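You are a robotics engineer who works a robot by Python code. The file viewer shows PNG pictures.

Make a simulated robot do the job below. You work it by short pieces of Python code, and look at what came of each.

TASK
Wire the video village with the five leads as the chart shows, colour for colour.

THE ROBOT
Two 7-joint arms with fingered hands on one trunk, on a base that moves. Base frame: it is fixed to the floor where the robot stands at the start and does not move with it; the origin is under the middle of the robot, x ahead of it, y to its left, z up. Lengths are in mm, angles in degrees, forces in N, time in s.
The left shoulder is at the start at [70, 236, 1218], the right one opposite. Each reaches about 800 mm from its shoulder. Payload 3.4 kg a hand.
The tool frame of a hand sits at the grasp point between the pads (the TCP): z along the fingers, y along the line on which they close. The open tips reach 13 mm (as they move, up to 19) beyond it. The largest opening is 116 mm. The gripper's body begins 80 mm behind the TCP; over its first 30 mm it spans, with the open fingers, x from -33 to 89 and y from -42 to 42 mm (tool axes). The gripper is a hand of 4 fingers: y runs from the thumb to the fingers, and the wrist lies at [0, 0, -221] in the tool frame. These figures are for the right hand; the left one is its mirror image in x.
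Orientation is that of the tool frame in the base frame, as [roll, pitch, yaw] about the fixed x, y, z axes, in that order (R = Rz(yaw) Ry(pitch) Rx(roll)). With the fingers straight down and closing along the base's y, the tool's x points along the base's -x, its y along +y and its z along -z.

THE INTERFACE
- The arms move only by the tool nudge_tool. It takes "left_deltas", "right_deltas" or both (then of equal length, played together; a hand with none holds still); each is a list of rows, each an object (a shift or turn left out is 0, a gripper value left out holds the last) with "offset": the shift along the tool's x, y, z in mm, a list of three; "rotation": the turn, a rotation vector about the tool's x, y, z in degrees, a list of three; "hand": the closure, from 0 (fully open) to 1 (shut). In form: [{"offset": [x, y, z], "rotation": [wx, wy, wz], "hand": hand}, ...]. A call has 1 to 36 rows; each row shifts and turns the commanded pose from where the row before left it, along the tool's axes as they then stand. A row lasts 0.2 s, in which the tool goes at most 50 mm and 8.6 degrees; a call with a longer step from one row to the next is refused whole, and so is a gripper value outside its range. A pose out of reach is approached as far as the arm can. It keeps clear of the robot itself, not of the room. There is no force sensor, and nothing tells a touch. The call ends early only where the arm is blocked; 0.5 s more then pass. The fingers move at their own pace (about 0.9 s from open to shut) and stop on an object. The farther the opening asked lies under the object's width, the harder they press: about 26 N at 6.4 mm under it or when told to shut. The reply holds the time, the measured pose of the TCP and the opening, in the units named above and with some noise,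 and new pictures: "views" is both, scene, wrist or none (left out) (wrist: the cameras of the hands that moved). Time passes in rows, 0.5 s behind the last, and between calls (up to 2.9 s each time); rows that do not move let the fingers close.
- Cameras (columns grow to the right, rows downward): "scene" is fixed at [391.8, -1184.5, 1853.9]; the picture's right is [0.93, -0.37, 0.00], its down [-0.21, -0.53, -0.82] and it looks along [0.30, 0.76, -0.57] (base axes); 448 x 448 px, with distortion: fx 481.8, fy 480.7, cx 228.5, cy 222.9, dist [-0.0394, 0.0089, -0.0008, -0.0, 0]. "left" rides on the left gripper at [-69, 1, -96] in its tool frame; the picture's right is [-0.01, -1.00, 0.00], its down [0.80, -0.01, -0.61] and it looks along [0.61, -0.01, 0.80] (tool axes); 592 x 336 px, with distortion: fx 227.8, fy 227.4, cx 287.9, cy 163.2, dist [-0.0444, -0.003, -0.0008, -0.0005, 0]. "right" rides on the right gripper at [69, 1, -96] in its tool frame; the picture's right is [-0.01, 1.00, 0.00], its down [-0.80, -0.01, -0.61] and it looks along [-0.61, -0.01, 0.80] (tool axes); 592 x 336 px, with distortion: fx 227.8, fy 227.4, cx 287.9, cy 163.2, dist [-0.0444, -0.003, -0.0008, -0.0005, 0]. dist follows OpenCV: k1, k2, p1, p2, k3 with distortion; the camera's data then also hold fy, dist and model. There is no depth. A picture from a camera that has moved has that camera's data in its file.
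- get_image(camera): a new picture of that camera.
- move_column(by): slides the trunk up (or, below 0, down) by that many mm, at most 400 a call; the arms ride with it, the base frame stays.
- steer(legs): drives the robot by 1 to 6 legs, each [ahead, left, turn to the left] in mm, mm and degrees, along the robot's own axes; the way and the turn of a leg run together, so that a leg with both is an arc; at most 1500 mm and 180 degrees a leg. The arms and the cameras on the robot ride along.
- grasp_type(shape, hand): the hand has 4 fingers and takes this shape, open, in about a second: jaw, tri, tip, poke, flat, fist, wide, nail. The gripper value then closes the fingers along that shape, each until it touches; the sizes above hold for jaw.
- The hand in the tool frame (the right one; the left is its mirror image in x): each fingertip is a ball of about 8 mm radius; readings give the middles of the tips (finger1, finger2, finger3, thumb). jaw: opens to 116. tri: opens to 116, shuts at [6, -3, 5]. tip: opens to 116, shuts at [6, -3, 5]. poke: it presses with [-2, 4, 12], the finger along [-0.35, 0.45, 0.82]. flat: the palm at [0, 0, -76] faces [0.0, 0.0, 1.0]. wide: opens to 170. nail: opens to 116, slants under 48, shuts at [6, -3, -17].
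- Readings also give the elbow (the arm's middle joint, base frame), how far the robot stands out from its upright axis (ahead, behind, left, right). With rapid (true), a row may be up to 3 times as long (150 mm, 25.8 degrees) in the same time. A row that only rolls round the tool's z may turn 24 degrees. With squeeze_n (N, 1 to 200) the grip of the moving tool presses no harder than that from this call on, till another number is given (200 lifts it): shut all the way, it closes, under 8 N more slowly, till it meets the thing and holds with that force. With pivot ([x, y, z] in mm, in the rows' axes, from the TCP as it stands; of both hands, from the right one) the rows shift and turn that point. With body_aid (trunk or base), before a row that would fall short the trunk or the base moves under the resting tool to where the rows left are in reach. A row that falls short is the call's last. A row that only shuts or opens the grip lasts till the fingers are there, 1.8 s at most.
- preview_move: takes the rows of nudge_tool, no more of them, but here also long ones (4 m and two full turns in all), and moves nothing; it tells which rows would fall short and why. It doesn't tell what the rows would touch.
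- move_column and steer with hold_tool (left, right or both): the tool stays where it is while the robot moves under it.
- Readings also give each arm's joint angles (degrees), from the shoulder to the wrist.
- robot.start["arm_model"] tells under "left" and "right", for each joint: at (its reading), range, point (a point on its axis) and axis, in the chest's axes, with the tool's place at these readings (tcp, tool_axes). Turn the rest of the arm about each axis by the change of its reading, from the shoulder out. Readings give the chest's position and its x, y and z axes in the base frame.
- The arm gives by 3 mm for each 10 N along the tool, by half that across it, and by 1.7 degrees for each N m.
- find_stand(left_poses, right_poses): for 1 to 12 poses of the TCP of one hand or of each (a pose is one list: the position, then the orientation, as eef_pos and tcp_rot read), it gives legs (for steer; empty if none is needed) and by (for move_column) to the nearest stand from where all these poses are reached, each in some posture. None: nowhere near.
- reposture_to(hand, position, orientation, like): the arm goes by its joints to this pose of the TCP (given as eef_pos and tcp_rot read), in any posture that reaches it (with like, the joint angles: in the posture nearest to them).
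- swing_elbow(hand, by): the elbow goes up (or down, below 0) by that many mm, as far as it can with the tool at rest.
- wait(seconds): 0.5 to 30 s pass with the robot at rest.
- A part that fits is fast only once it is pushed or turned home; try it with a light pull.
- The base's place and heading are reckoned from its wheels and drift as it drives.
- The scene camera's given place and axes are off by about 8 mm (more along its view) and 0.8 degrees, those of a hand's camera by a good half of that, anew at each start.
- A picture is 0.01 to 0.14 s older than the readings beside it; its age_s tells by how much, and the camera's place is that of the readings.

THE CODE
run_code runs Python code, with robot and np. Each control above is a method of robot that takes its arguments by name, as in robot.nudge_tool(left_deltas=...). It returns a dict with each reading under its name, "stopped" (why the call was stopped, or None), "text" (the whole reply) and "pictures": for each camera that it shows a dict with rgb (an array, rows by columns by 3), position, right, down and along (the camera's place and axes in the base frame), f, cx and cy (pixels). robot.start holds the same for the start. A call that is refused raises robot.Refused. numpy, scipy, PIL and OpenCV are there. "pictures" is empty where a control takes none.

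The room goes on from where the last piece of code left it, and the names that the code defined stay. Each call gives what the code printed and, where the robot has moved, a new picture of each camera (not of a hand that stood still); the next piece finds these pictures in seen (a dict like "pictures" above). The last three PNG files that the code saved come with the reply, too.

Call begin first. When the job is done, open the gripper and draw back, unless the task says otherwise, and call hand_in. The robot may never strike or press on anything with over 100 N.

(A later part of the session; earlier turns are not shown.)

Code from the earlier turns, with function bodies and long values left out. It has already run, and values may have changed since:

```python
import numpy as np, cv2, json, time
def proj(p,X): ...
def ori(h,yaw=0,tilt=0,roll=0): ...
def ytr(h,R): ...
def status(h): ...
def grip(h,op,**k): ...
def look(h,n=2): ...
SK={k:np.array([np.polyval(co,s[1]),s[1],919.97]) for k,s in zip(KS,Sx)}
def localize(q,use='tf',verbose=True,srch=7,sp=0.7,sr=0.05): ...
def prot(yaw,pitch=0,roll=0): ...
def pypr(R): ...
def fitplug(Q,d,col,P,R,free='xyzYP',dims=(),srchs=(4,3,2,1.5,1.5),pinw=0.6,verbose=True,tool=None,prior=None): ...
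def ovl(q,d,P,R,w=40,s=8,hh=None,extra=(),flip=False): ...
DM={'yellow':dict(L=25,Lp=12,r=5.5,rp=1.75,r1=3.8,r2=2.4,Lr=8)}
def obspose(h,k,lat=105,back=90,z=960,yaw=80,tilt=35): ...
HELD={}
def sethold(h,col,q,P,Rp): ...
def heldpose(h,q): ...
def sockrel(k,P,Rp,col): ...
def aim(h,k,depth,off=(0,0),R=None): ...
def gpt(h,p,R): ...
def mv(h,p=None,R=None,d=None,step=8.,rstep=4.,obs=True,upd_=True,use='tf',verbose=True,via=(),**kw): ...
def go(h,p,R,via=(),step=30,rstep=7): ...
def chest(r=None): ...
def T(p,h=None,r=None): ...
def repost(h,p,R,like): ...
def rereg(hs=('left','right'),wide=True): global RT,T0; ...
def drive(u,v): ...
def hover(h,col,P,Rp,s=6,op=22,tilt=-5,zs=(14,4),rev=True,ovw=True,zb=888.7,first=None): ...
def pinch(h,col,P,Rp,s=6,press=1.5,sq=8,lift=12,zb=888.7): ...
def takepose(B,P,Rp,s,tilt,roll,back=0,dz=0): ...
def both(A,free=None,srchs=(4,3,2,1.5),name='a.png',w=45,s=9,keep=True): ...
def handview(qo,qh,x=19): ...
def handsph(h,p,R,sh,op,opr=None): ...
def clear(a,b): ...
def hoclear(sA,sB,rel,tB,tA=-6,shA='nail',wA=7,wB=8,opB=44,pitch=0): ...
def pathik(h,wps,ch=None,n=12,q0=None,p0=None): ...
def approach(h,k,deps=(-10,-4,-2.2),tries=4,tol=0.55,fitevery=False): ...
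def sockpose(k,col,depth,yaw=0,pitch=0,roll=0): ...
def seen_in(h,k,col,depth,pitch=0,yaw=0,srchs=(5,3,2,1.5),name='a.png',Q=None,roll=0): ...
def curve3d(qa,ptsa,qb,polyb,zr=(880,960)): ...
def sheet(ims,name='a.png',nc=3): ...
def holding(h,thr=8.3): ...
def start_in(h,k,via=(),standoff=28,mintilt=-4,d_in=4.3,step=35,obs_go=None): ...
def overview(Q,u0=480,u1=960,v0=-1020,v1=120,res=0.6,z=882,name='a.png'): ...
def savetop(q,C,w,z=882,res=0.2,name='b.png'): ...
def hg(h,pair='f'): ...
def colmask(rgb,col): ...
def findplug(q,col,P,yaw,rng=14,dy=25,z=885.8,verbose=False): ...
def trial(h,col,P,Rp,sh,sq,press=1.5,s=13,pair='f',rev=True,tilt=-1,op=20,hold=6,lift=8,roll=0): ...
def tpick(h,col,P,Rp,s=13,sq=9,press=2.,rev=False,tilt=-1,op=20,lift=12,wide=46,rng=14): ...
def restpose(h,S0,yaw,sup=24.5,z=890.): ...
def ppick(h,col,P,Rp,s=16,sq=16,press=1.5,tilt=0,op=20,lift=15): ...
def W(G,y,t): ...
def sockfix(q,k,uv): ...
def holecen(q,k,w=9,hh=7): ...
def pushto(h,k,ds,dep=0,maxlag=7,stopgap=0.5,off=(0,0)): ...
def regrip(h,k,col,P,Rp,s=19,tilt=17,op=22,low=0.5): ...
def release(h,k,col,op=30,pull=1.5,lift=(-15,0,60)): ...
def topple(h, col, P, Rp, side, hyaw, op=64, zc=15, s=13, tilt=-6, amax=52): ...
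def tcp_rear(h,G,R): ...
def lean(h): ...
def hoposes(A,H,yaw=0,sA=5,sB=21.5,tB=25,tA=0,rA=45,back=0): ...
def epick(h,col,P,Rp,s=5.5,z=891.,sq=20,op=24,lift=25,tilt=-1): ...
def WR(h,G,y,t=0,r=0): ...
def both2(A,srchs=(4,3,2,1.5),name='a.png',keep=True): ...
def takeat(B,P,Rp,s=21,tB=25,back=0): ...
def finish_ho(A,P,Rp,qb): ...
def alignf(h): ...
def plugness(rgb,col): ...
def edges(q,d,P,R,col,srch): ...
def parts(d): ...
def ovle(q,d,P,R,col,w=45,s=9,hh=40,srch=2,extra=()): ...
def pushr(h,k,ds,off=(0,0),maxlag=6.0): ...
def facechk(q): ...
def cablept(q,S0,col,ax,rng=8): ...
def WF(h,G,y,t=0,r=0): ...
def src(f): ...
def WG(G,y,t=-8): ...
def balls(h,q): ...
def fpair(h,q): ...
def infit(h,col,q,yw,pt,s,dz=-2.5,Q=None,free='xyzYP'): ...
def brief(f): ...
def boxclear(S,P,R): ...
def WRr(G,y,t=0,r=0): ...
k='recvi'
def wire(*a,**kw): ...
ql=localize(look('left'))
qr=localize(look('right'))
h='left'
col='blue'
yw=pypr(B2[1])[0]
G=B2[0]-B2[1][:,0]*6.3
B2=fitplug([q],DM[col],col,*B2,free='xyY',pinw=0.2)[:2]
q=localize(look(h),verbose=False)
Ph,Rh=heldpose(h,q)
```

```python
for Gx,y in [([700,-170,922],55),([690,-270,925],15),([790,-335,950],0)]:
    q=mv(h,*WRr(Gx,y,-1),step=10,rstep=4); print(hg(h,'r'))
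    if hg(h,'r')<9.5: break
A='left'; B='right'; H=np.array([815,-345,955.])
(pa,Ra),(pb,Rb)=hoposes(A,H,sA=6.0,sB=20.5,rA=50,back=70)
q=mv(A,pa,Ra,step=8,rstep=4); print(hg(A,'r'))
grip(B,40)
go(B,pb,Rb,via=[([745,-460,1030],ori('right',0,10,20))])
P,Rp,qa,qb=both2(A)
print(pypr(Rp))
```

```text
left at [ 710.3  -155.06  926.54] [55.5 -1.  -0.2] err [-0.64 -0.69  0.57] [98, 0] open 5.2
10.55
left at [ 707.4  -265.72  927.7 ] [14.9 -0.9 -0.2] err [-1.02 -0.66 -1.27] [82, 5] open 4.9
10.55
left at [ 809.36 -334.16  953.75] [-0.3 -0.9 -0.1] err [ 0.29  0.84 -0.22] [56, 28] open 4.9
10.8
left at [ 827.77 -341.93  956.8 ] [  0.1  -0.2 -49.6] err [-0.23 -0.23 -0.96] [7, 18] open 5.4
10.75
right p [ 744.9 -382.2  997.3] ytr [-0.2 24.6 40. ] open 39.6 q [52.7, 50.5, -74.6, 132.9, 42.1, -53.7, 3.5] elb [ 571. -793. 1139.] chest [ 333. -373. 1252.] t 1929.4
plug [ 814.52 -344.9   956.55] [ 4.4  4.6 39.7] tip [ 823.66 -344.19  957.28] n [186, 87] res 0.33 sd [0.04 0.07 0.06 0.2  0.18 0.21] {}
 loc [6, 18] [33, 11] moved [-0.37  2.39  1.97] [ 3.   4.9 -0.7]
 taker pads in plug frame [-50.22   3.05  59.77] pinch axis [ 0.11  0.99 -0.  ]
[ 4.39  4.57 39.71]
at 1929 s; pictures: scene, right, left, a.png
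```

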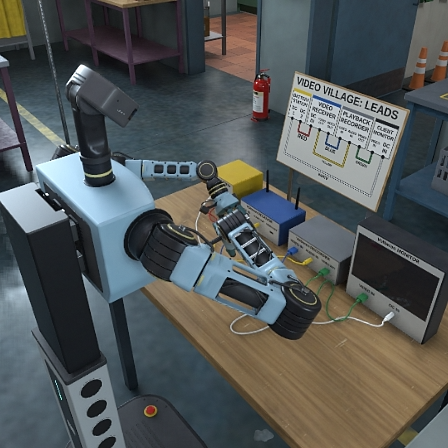

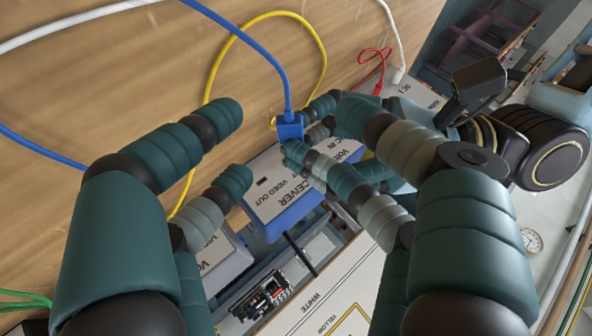

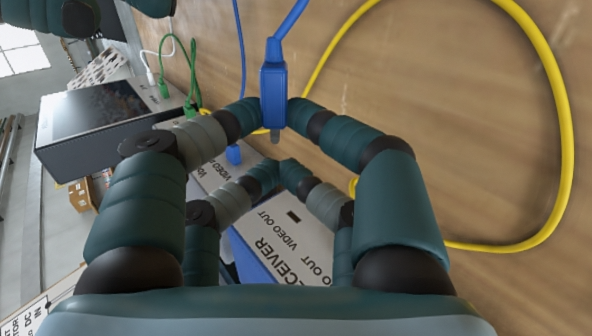

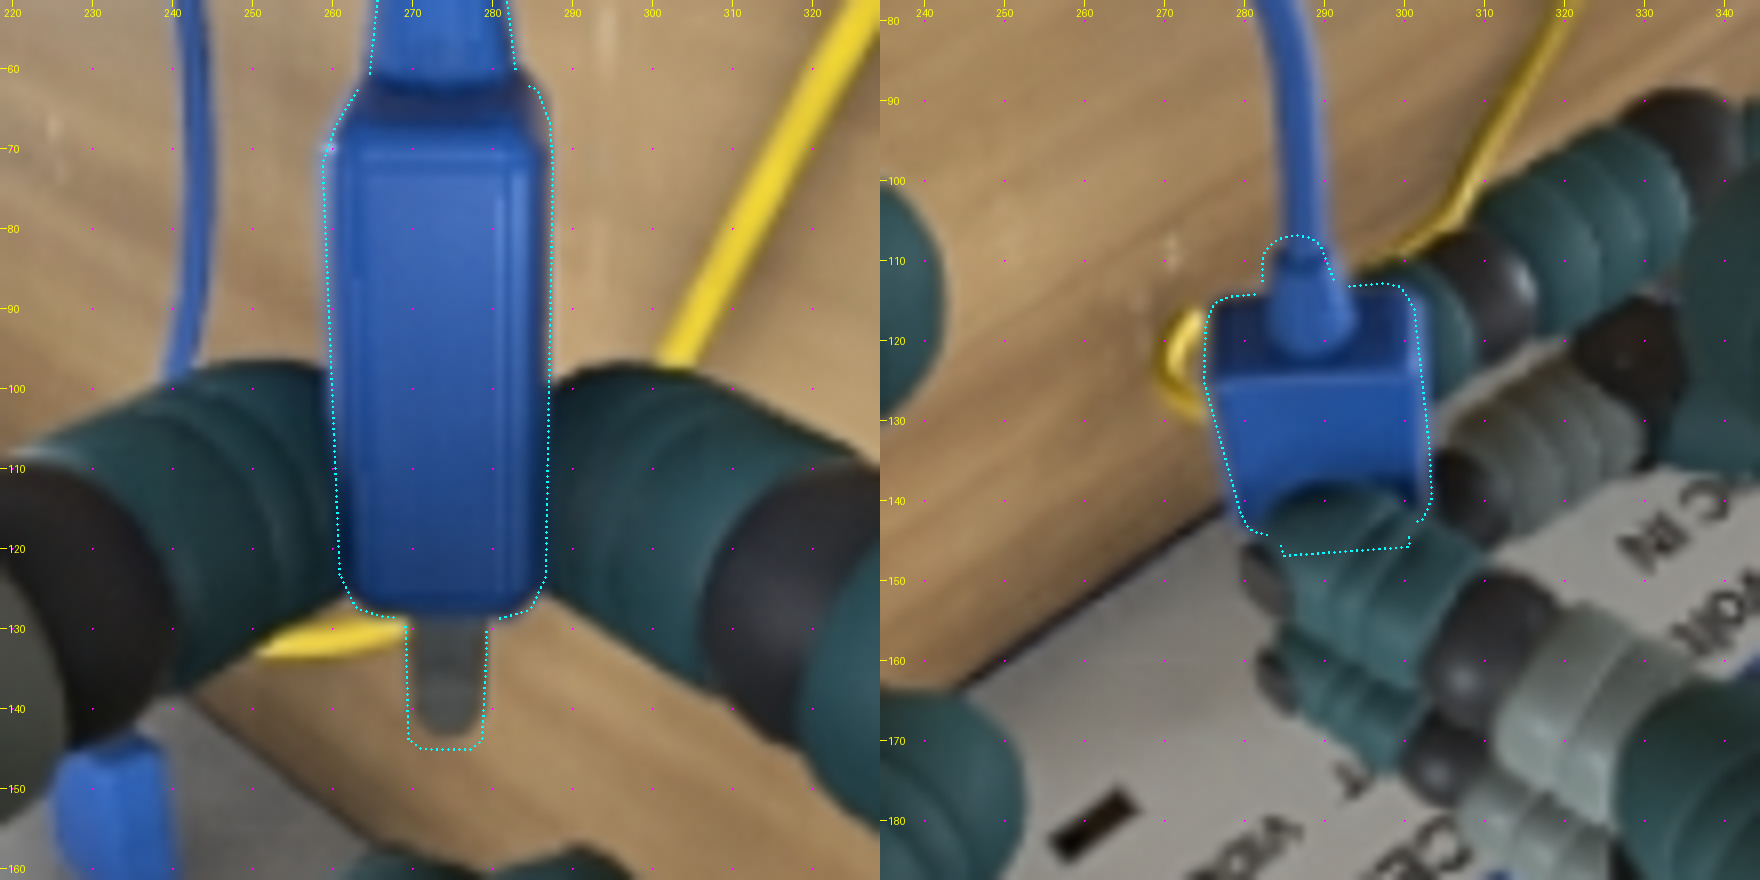

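```python
Rp=prot(3.2,3.2,39.5); P=P+np.array([0,-0.4,-0.4]); sethold(A,col,qa,P,Rp)
q=mv(B,*takeat(B,P,Rp,s=20.5,back=25),step=8)
P,Rp,qa,qb=both2(A)
q=mv(B,*takeat(B,P,Rp,s=20.5,back=8),step=4)
qa=localize(look(A),verbose=False); qb=q
print((Rp.T@(gpt(B,q['tp'],q['tR'])-P)).round(2))
sheet([ovl(qa,DM[col],P,Rp,55,8,55),wire(qb,P,Rp,col,40,11,40)])
```

```text
right at [ 765.83 -359.16  967.84] [ 6.1 29.3 39.4] err [1.39 0.74 0.22] [35, 7] open 39.6
plug [ 814.47 -345.19  956.28] [ 2.9  3.4 39.2] tip [ 823.64 -344.73  956.82] n [192, 95] res 0.42 sd [0.04 0.06 0.06 0.16 0.15 0.21] {}
 loc [7, 18] [35, 7] moved [-0.02 -0.05  0.13] [-0.3  0.2 -0.3]
 taker pads in plug frame [-29.48   0.3   22.56] pinch axis [-0.01  1.    0.01]
right at [ 772.24 -348.1   955.66] [ 5.8 29.6 39. ] err [ 0.6   1.2  -0.51] [32, 9] open 39.6
[-23.26   0.6    6.13]
at 1933 s; pictures: scene, right, a.png
```

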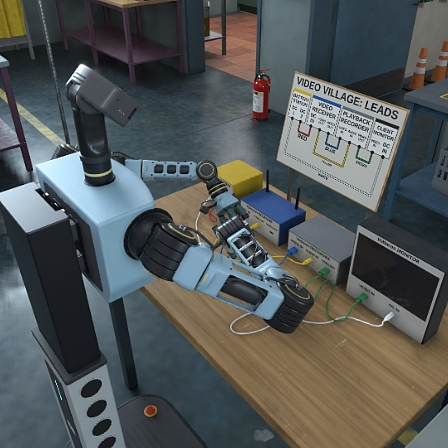

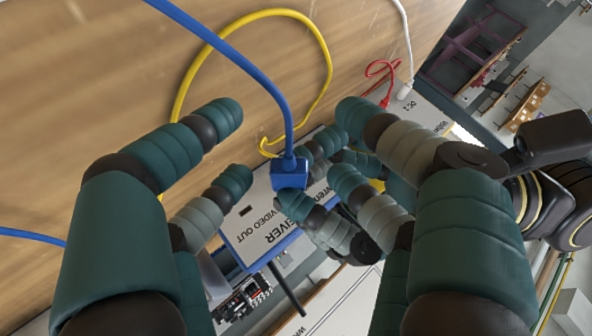

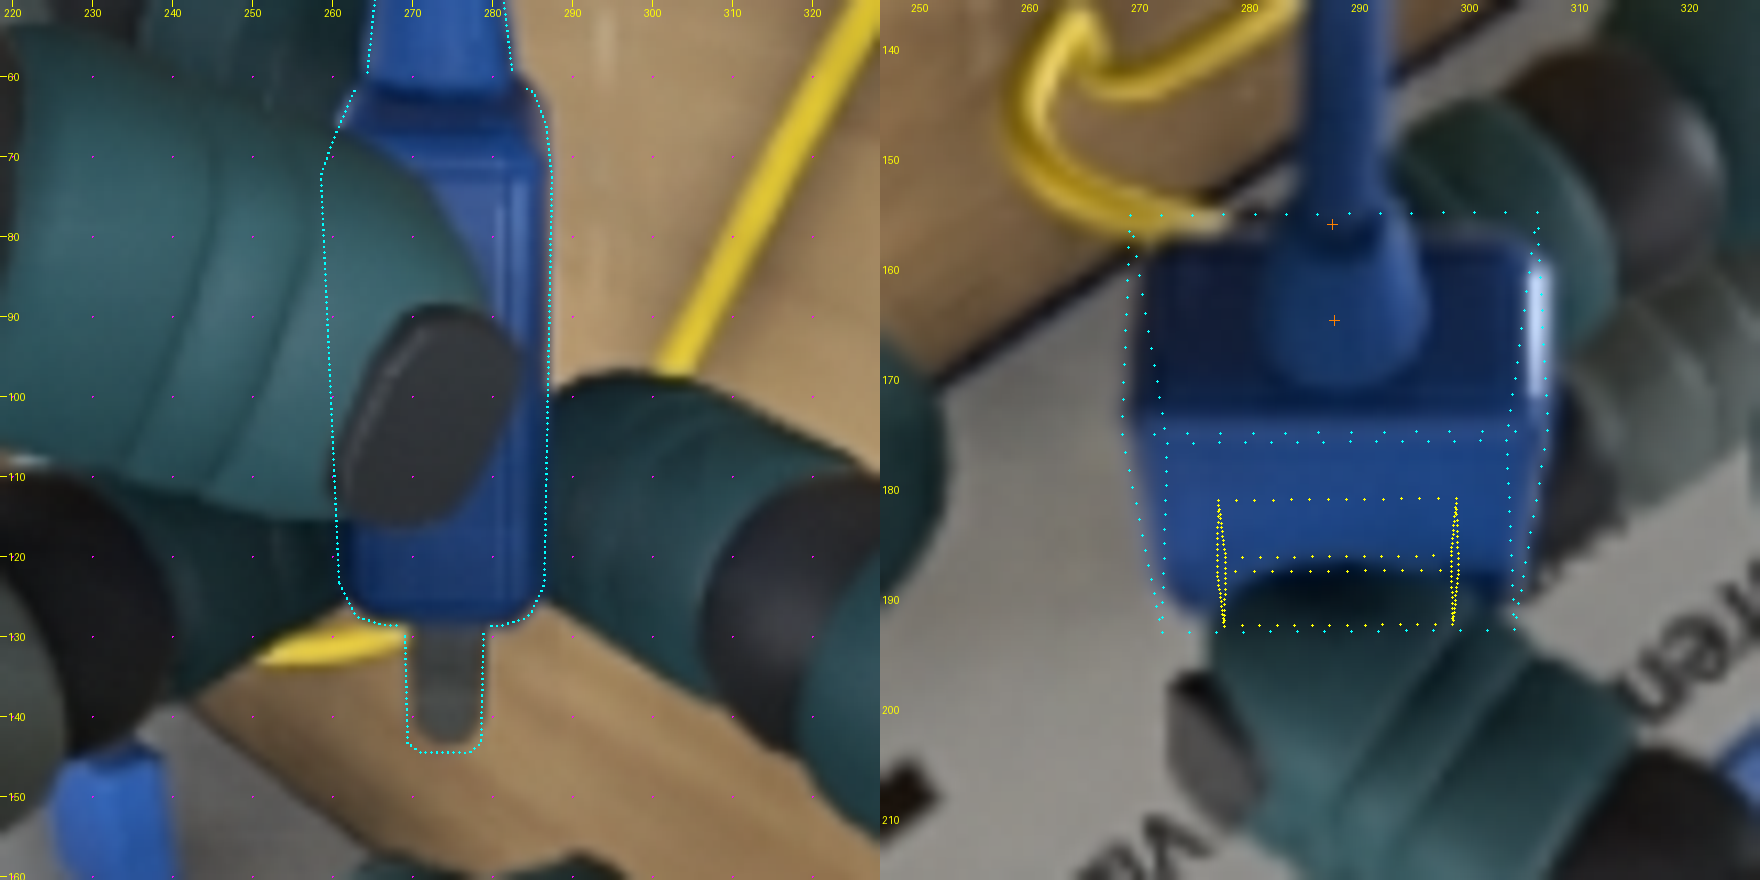

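```python
q=mv(B,*takeat(B,P,Rp,s=20.5,back=0.3),step=3)
print((Rp.T@(gpt(B,q['tp'],q['tR'])-P)).round(2))
grip(B,26)
grip(B,0,squeeze_n=14)
qa=localize(look(A),verbose=False); qb=localize(look(B),verbose=False); print(hg(B),hg(B,'r'),qb['tips'],hg(A,'r'))
sheet([ovl(qa,DM[col],P,Rp,55,8,55),wire(qb,P,Rp,col,40,11,40)])
```

```text
right at [ 774.74 -343.93  950.74] [ 5.8 29.6 39. ] err [-0.24  0.78 -0.22] [28, 8] open 39.6
[-20.85   0.54  -0.35]
15.5 6.0 [[ 19.2   7.1   4.4]
 [-19.2  14.5   3.8]
 [-19.3 -16.5   5.6]
 [ 19.3  -4.9   6.4]] 10.75
at 1938 s; pictures: scene, right, a.png
```

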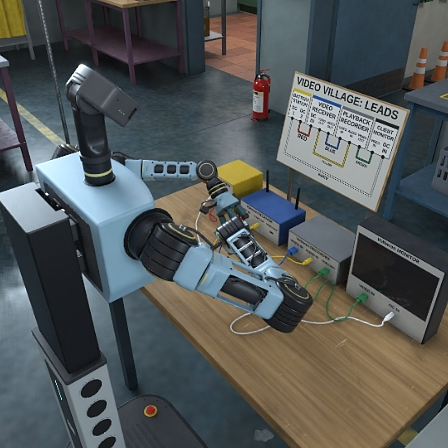

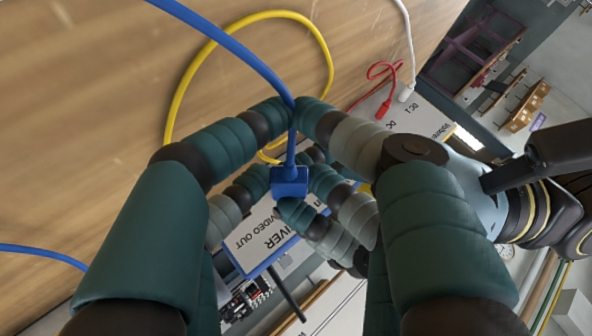

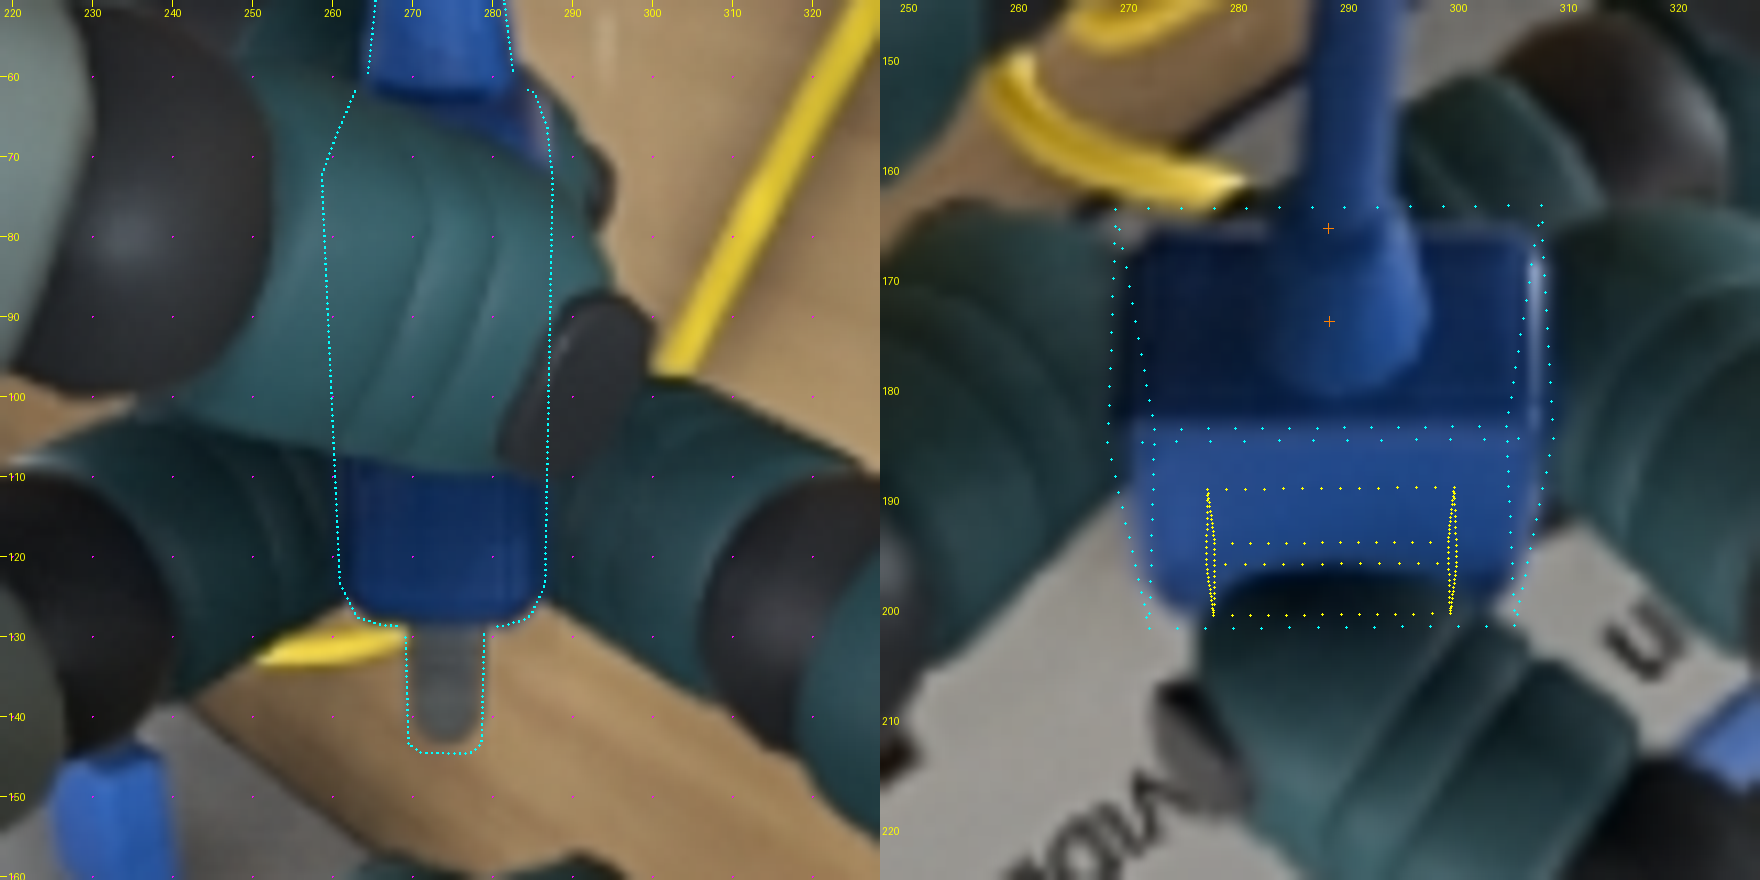

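```python
finish_ho(A,P,Rp,qb)
HELD.pop(A,None)
h=B; k='rxv'
go(A,[810,-170,1020],ori(A,-45,15),via=[([825,-240,1020],ori(A,-10,0,-25))])
grip(A,116)
R_=alignf(h); print(ytr(h,R_))
q=mv(h,aim(h,k,-85,(5,22),R=R_),R_,step=8,rstep=4); print(hg(h),hg(h,'r'))
q=mv(h,aim(h,k,-30,(0,3),R=R_),R_,step=8,rstep=4); print(hg(h),hg(h,'r'))
po,Ro=obspose(A,k,lat=130,z=965); print(po,ytr(A,Ro))
go(A,po,Ro)
q=localize(look(h),verbose=False); q2=localize(look(A),verbose=False)
Ph,Rh=heldpose(h,q); print(sockrel(k,Ph,Rh,col)); print(holecen(q,k,w=14,hh=8),proj(q,SK[k]))
sheet([wire(q,Ph,Rh,col,32,13,30,[SK[k]]),wire(q2,Ph,Rh,col,32,16,24,[SK[k]])])
```

```text
left at [ 827.3  -287.91 1004.83] [  0.2  -0.2 -49.6] err [-0.6   0.67  2.65] [24, 18] open 31.1
[[19.3, 5.4, 4.9], [-19.2, 14.5, 3.8], [-19.3, -16.5, 5.6], [19.4, -3.7, 5.3]]
left p [ 810.  -169.  1018.5] ytr [-45.3  15.1   0.1] open 31.1 q [66.9, 59.7, -67.0, 113.3, 78.9, -81.9, -84.6] elb [ 560.   95. 1201.] chest [ 334. -371. 1254.] t 1945.3
[-0.88 25.12 -0.03]
right at [ 802.77 -358.08  937.51] [-1.  24.9 -0. ] err [0.9  1.81 0.06] [49, 27] open 0.1
15.5 4.550000000000001
right at [ 856.77 -368.33  919.13] [-1.  24.8 -0. ] err [ 0.   -2.41  0.68] [27, 21] open 0.1
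15.5 4.550000000000001
[ 848.14 -236.01  965.  ] [-81.08  35.     0.  ]
left p [ 848.2 -236.5  964.2] ytr [-80.8  35.1   0.1] open 115.1 q [57.5, 50.5, -65.9, 93.6, 95.0, -63.9, -137.9] elb [ 578.   65. 1163.] chest [ 334. -372. 1255.] t 1953.3
(array([-30.27,  -2.25,   3.76]), array([-0.12, -0.25,  0.03]))
[291.38 204.91] [291.6  205.14]
at 1953 s; pictures: scene, right, left, a.png
```

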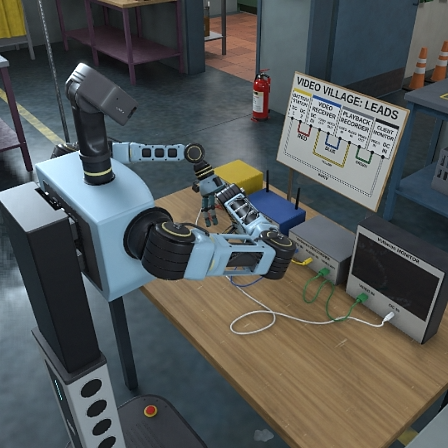

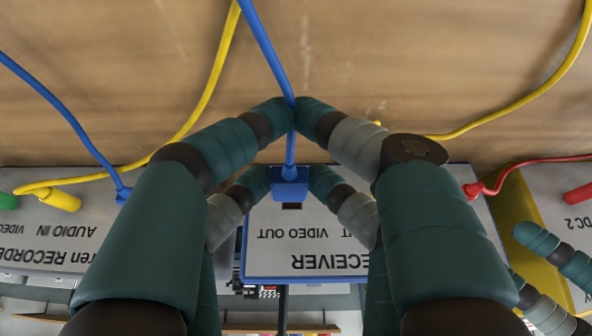

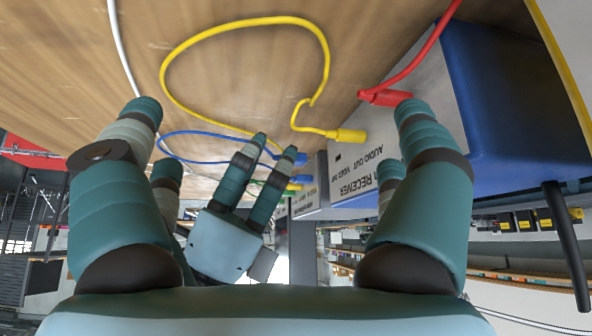

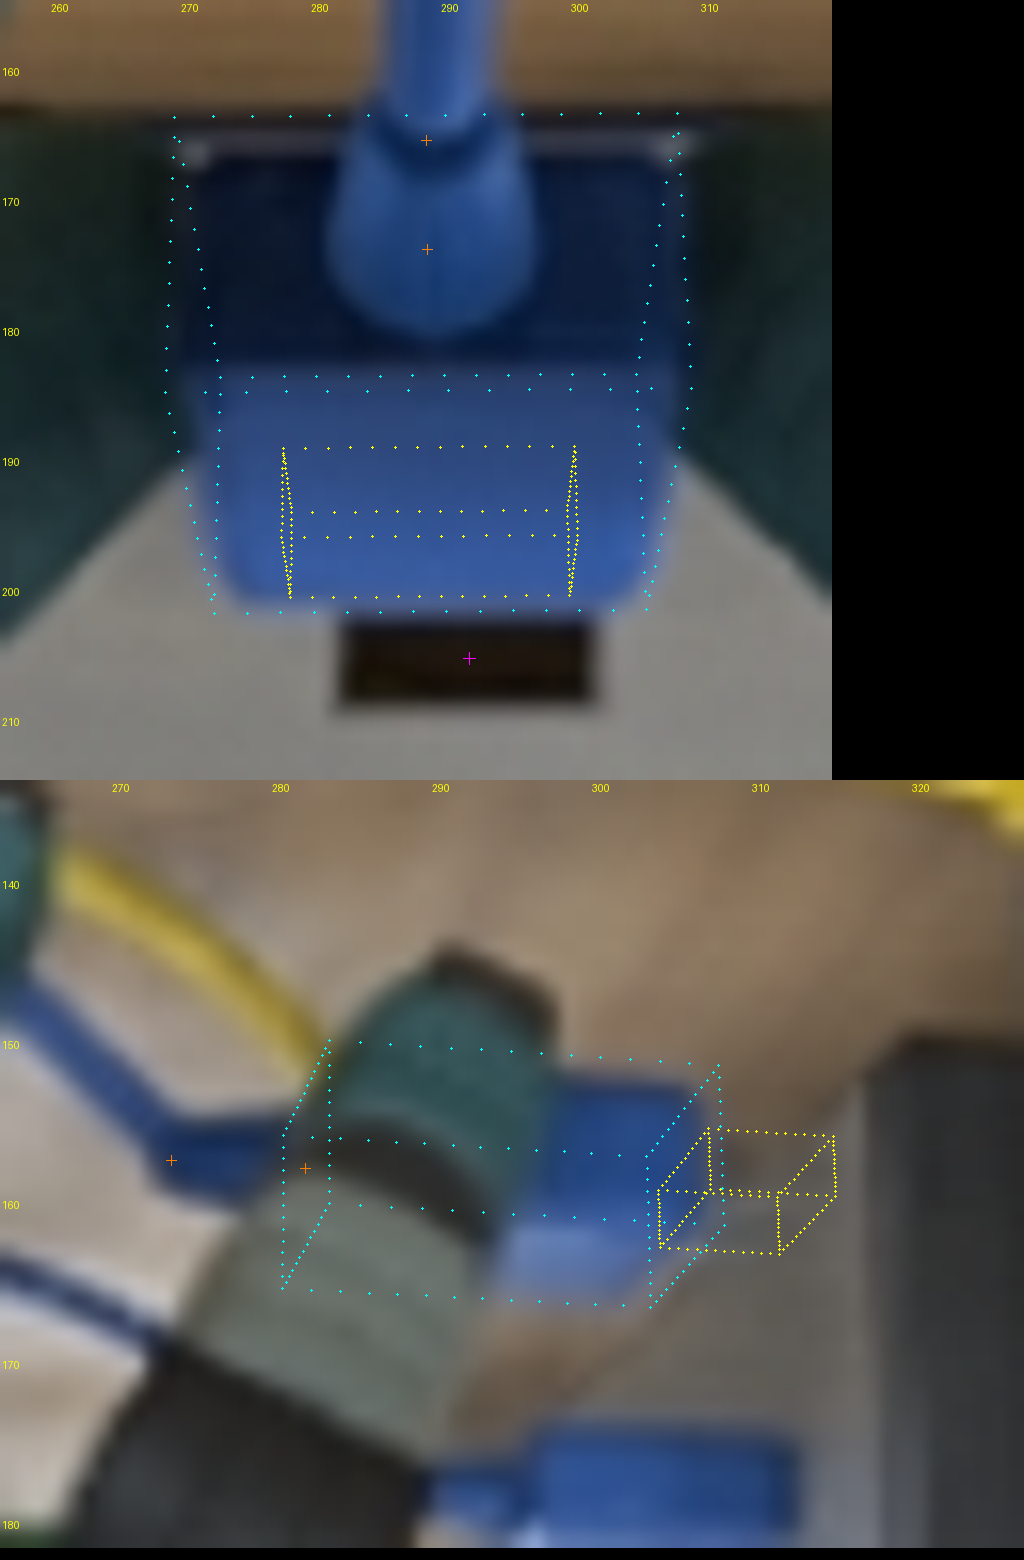

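```python
sethold(h,col,q,Ph+Rh@np.array([-0.6,0.25,0.3]),Rh)
R_=alignf(h)
q=mv(h,aim(h,k,-12,R=R_),R_,step=4,rstep=1)
r_=approach(h,k,deps=(-5,-2),tol=0.45)
q=localize(look(h),verbose=False); q2=localize(look(A),verbose=False)
Ph,Rh=heldpose(h,q); print(sockrel(k,Ph,Rh,col))
sheet([wire(q,Ph,Rh,col,32,13,30,[SK[k]]),wire(q2,Ph,Rh,col,32,16,24,[SK[k]])])
```

```text
right at [ 874.01 -366.64  914.88] [-1. 25.  0.] err [-1.34 -0.11 -0.28] [22, 16] open 0.1
  tip [-4.77  0.87  0.97] open 0.1
  tip [-2.99  0.88  0.52] open 0.1
  tip [-1.47 -0.78 -0.29]
  tip [-1.67 -0.08 -0.07]
(array([-1.66, -0.08, -0.08]), array([-0.13, -0.2 ,  0.05]))
at 1957 s; pictures: scene, right, a.png
```

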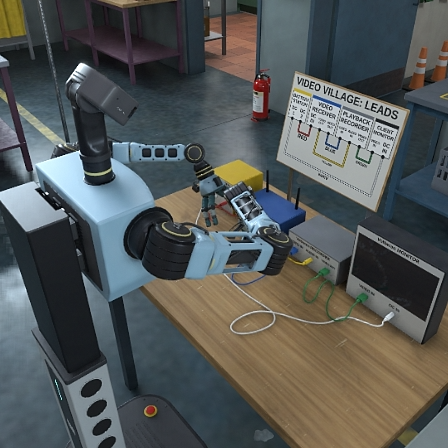

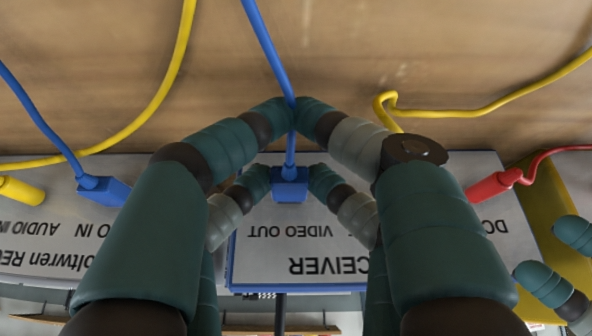

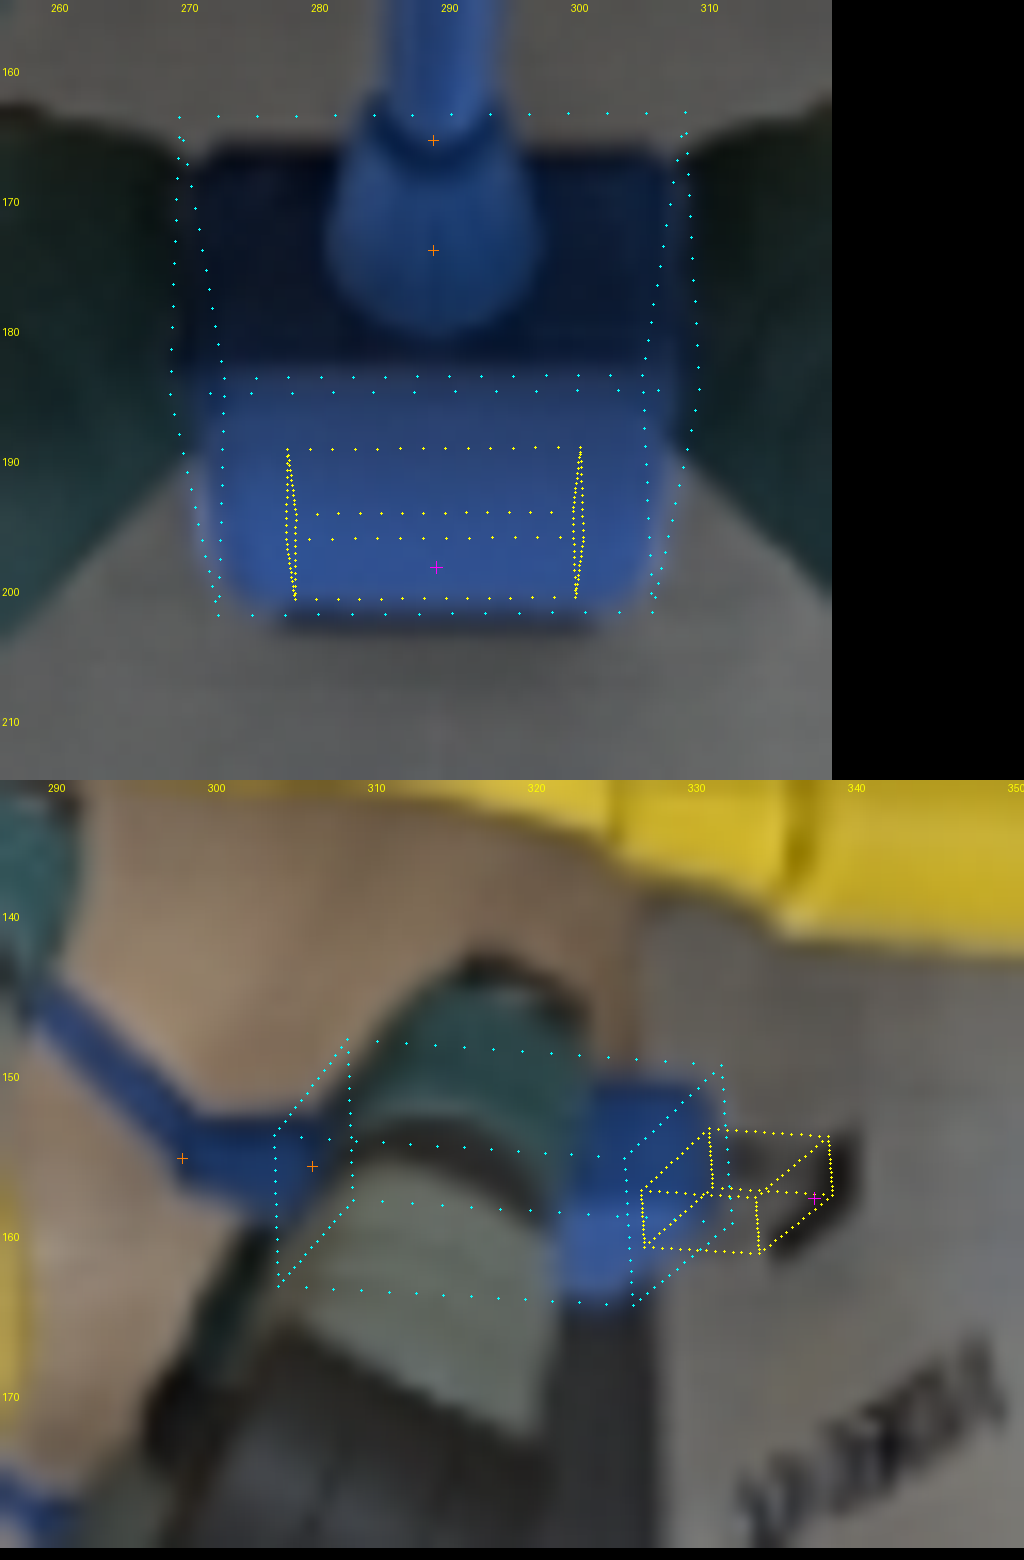

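```python
q,q2=pushr(h,k,[1.5,3.5,5.5],off=(0,0.3),maxlag=3.2)
if sockrel(k,*heldpose(h,q),col)[0][0]>2.4:
    q,q2=pushr(h,k,[7,9,10.5,12],off=(0,0.8),maxlag=6.0)
Ph,Rh=heldpose(h,q); print(facechk(q)[:6])
sheet([wire(q,Ph,Rh,col,32,13,30,[SK[k]]),wire(q2,Ph,Rh,col,32,16,24,[SK[k]])])
```

```text
cmd 1.5 rigid tip [ 0.49 -0.7  -0.65] lag 1.01 [21, 16]
 cmd 3.5 rigid tip [ 2.45 -0.13 -0.1 ] lag 1.05 [19, 17]
 cmd 5.5 rigid tip [ 3.04  0.01 -0.33] lag 2.46 [18, 17]
 cmd 7 rigid tip [ 4.25 -0.14  0.04] lag 2.75 [15, 17]
 cmd 9 rigid tip [ 5.07 -0.09  0.59] lag 3.93 [17, 17]
 cmd 10.5 rigid tip [ 5.92 -0.08  0.21] lag 4.58 [14, 17]
 cmd 12 rigid tip [ 7.99 -0.19  0.3 ] lag 4.01 [16, 18]
[[-486.91    0.02   -0.06]
 [-539.7    -0.03   -0.05]
 [-523.7    -0.08    0.04]
 [-532.1    -0.05   -0.02]
 [-390.13   -0.      0.06]
 [-359.33    0.16   -0.04]]
at 1962 s; pictures: scene, right, a.png
```

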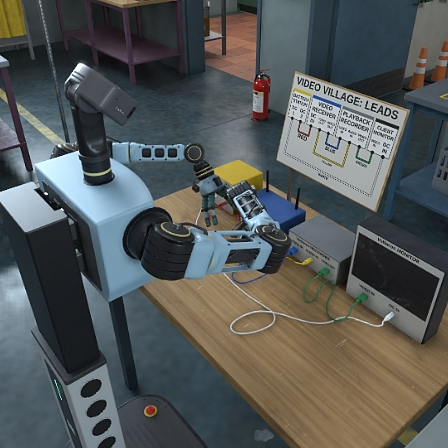

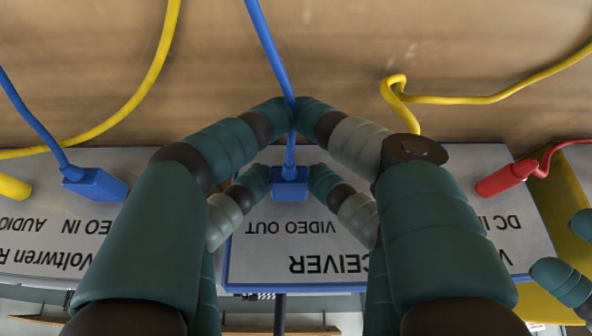

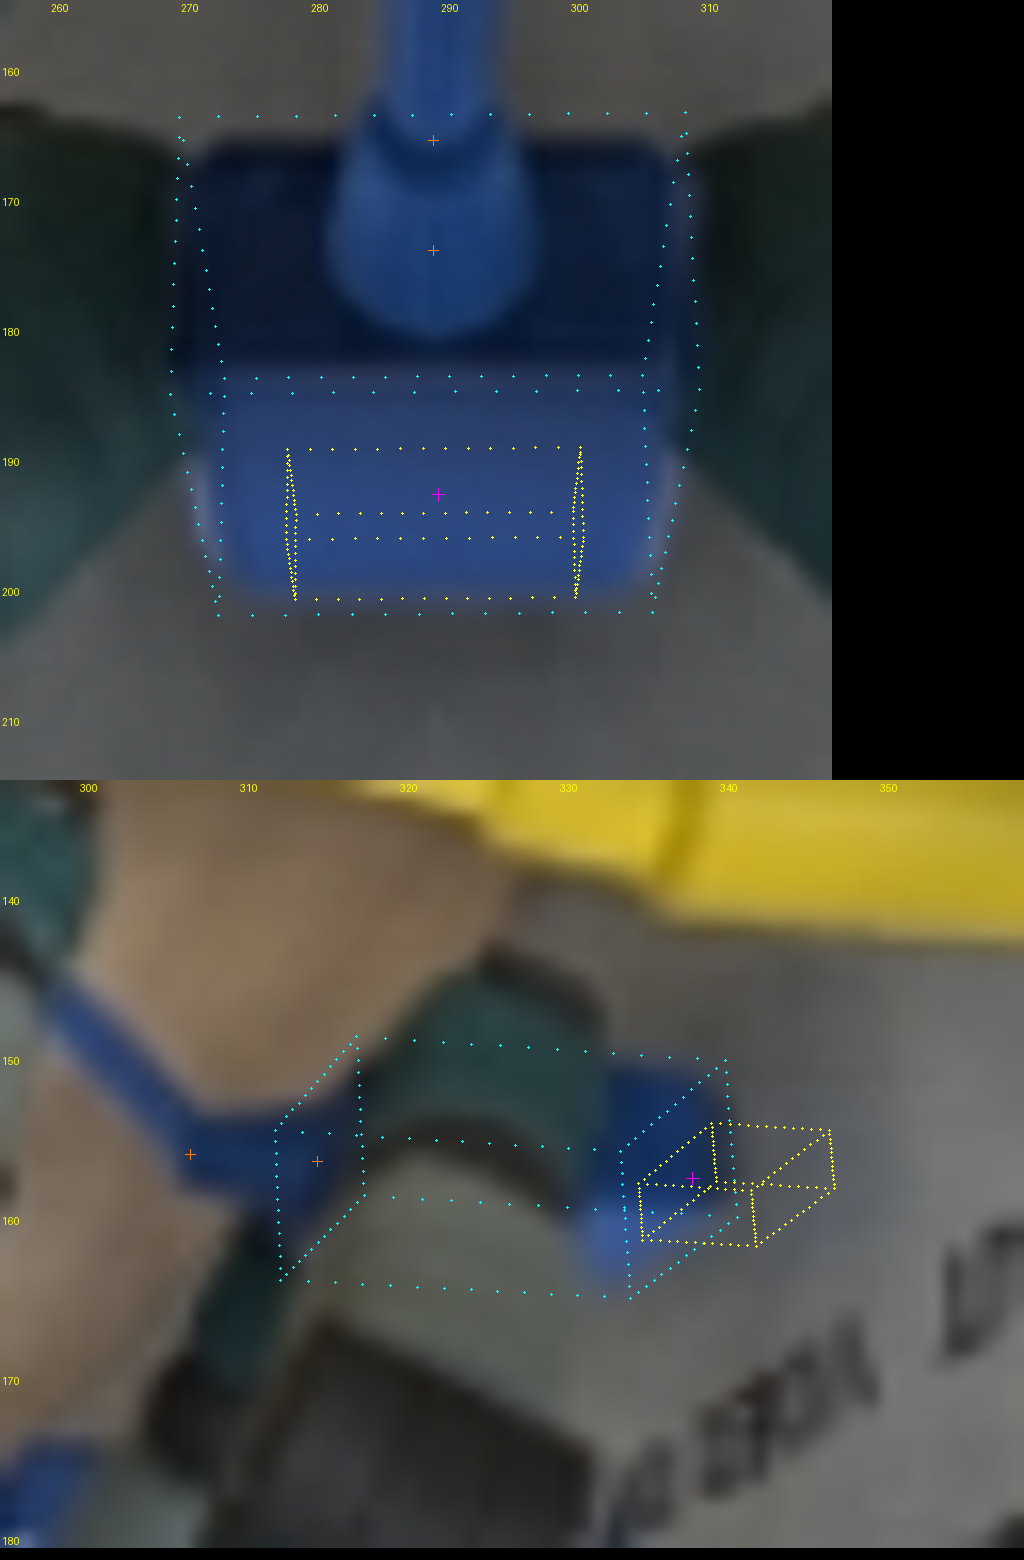

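```python
q,q2=pushr(h,k,[13.3,14.5,15.5,16.3],off=(0,0.5),maxlag=5.5)
Ph,Rh=heldpose(h,q); print(facechk(q)[:6])
sheet([wire(q,Ph,Rh,col,32,13,30,[SK[k]]),wire(q2,Ph,Rh,col,32,16,24,[SK[k]])])
```

```text
cmd 13.3 rigid tip [ 9.61 -0.2   0.02] lag 3.69 [13, 18]
 cmd 14.5 rigid tip [10.06 -0.17  0.24] lag 4.44 [11, 18]
 cmd 15.5 rigid tip [10.39 -0.04 -0.1 ] lag 5.11 [11, 18]
 cmd 16.3 rigid tip [10.47  0.01 -0.15] lag 5.83 [11, 18]
[[-486.91   -0.03   -0.06]
 [-539.7    -0.05   -0.03]
 [-523.7    -0.04   -0.  ]
 [-532.1    -0.06   -0.  ]
 [-390.13   -0.1     0.11]
 [-359.33    0.11   -0.08]]
at 1964 s; pictures: scene, a.png
```

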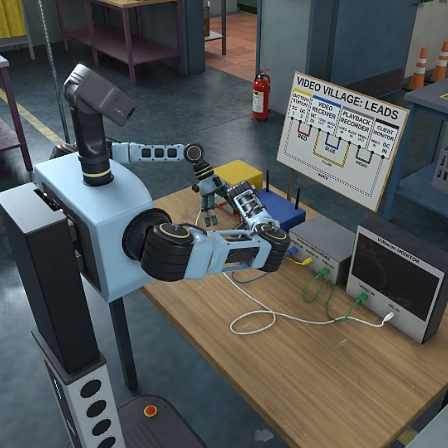

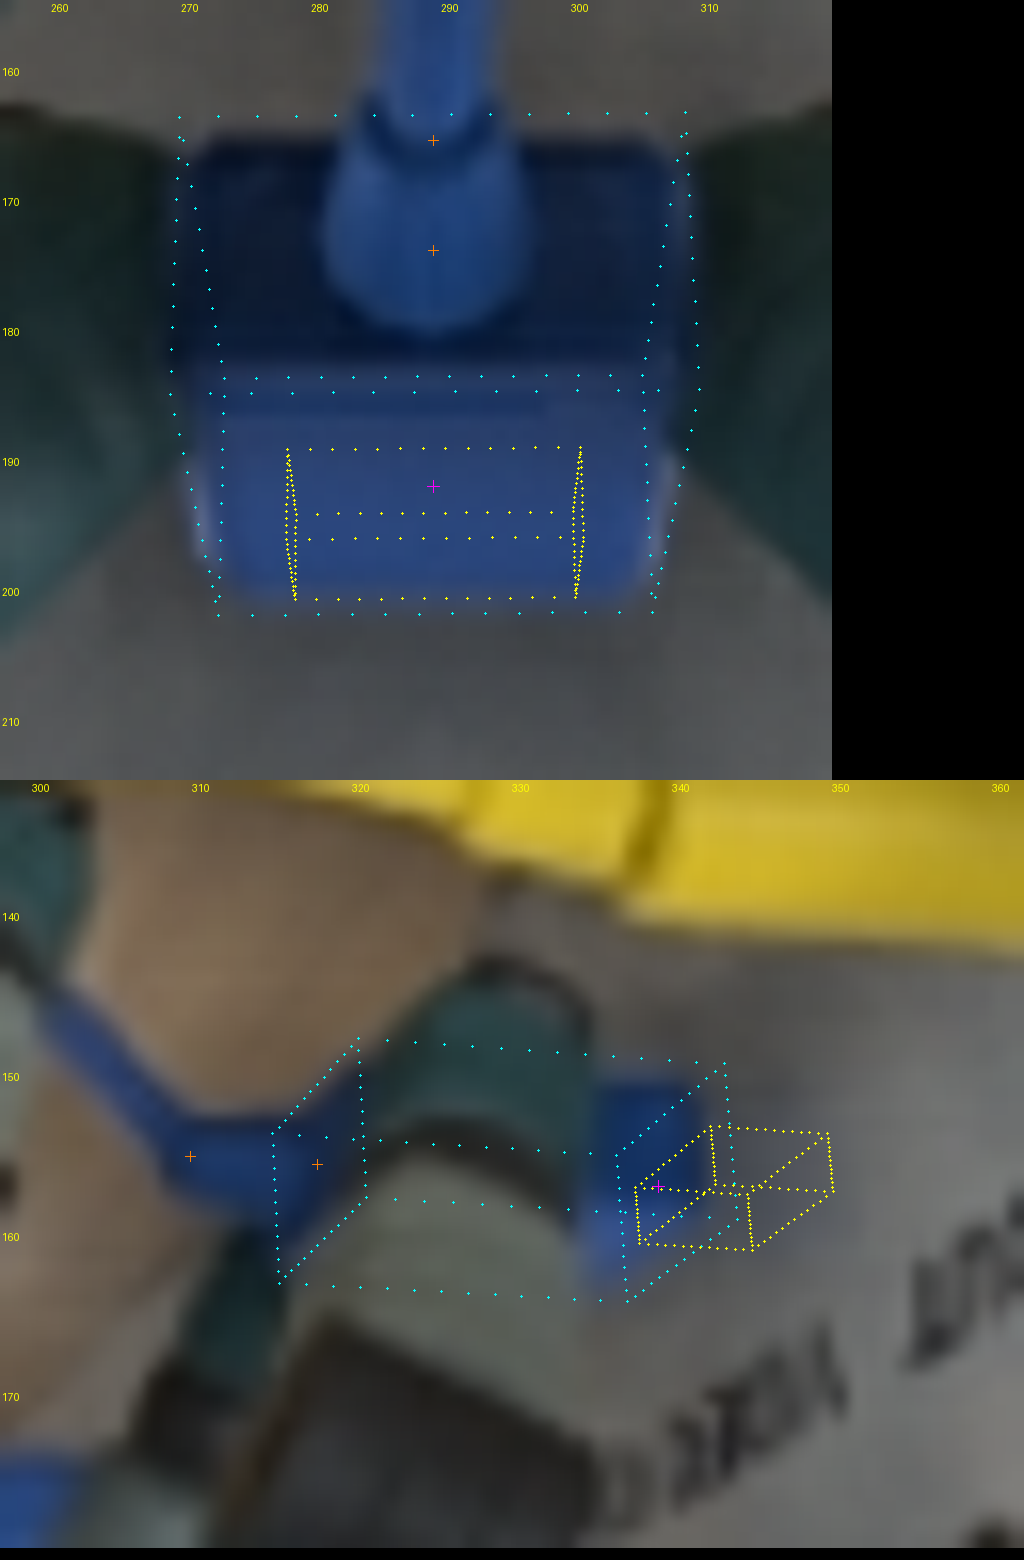

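```python
q,q2=pushr(h,k,[11.5,9.8,7.8,9.8,13.2,10.2],off=(0,0.1),maxlag=6.0)
grip(h,36)
mv(h,d=[-20,0,55],verbose=False)
P,Rp,Q=seen_in(h,k,col,9.1,srchs=(3,2,1.5))
HELD.pop(h,None); status(h)
```

```text
cmd 11.5 rigid tip [ 9.92 -0.12 -0.19] lag 1.58 [9, 18]
 cmd 9.8 rigid tip [ 9.62 -0.21 -0.04] lag 0.18 [13, 18]
 cmd 7.8 rigid tip [ 9.33 -0.34  0.02] lag -1.53 [12, 18]
 cmd 9.8 rigid tip [ 9.46 -0.39  0.05] lag 0.34 [12, 18]
 cmd 13.2 rigid tip [ 9.94 -0.34 -0.01] lag 3.26 [11, 18]
 cmd 10.2 rigid tip [ 9.73 -0.41 -0.16] lag 0.47 [13, 18]
 in socket: depth 9.53 gap -0.34 ypr [-0.4 -0.1  0.3] [[29, 18], [33, 7]]
  pads: s 40.31 axis rel. pads (y,z) [ 1.79 47.8 ]
right p [ 875.7 -367.6  969.4] ytr [-0.9 24.9  0. ] open 37.1 q [70.8, 14.0, -81.9, 87.5, 47.3, -84.9, -16.6] elb [ 667. -639. 1167.] chest [ 333. -372. 1253.] t 1972.7
at 1973 s; pictures: scene, right, a.png
```

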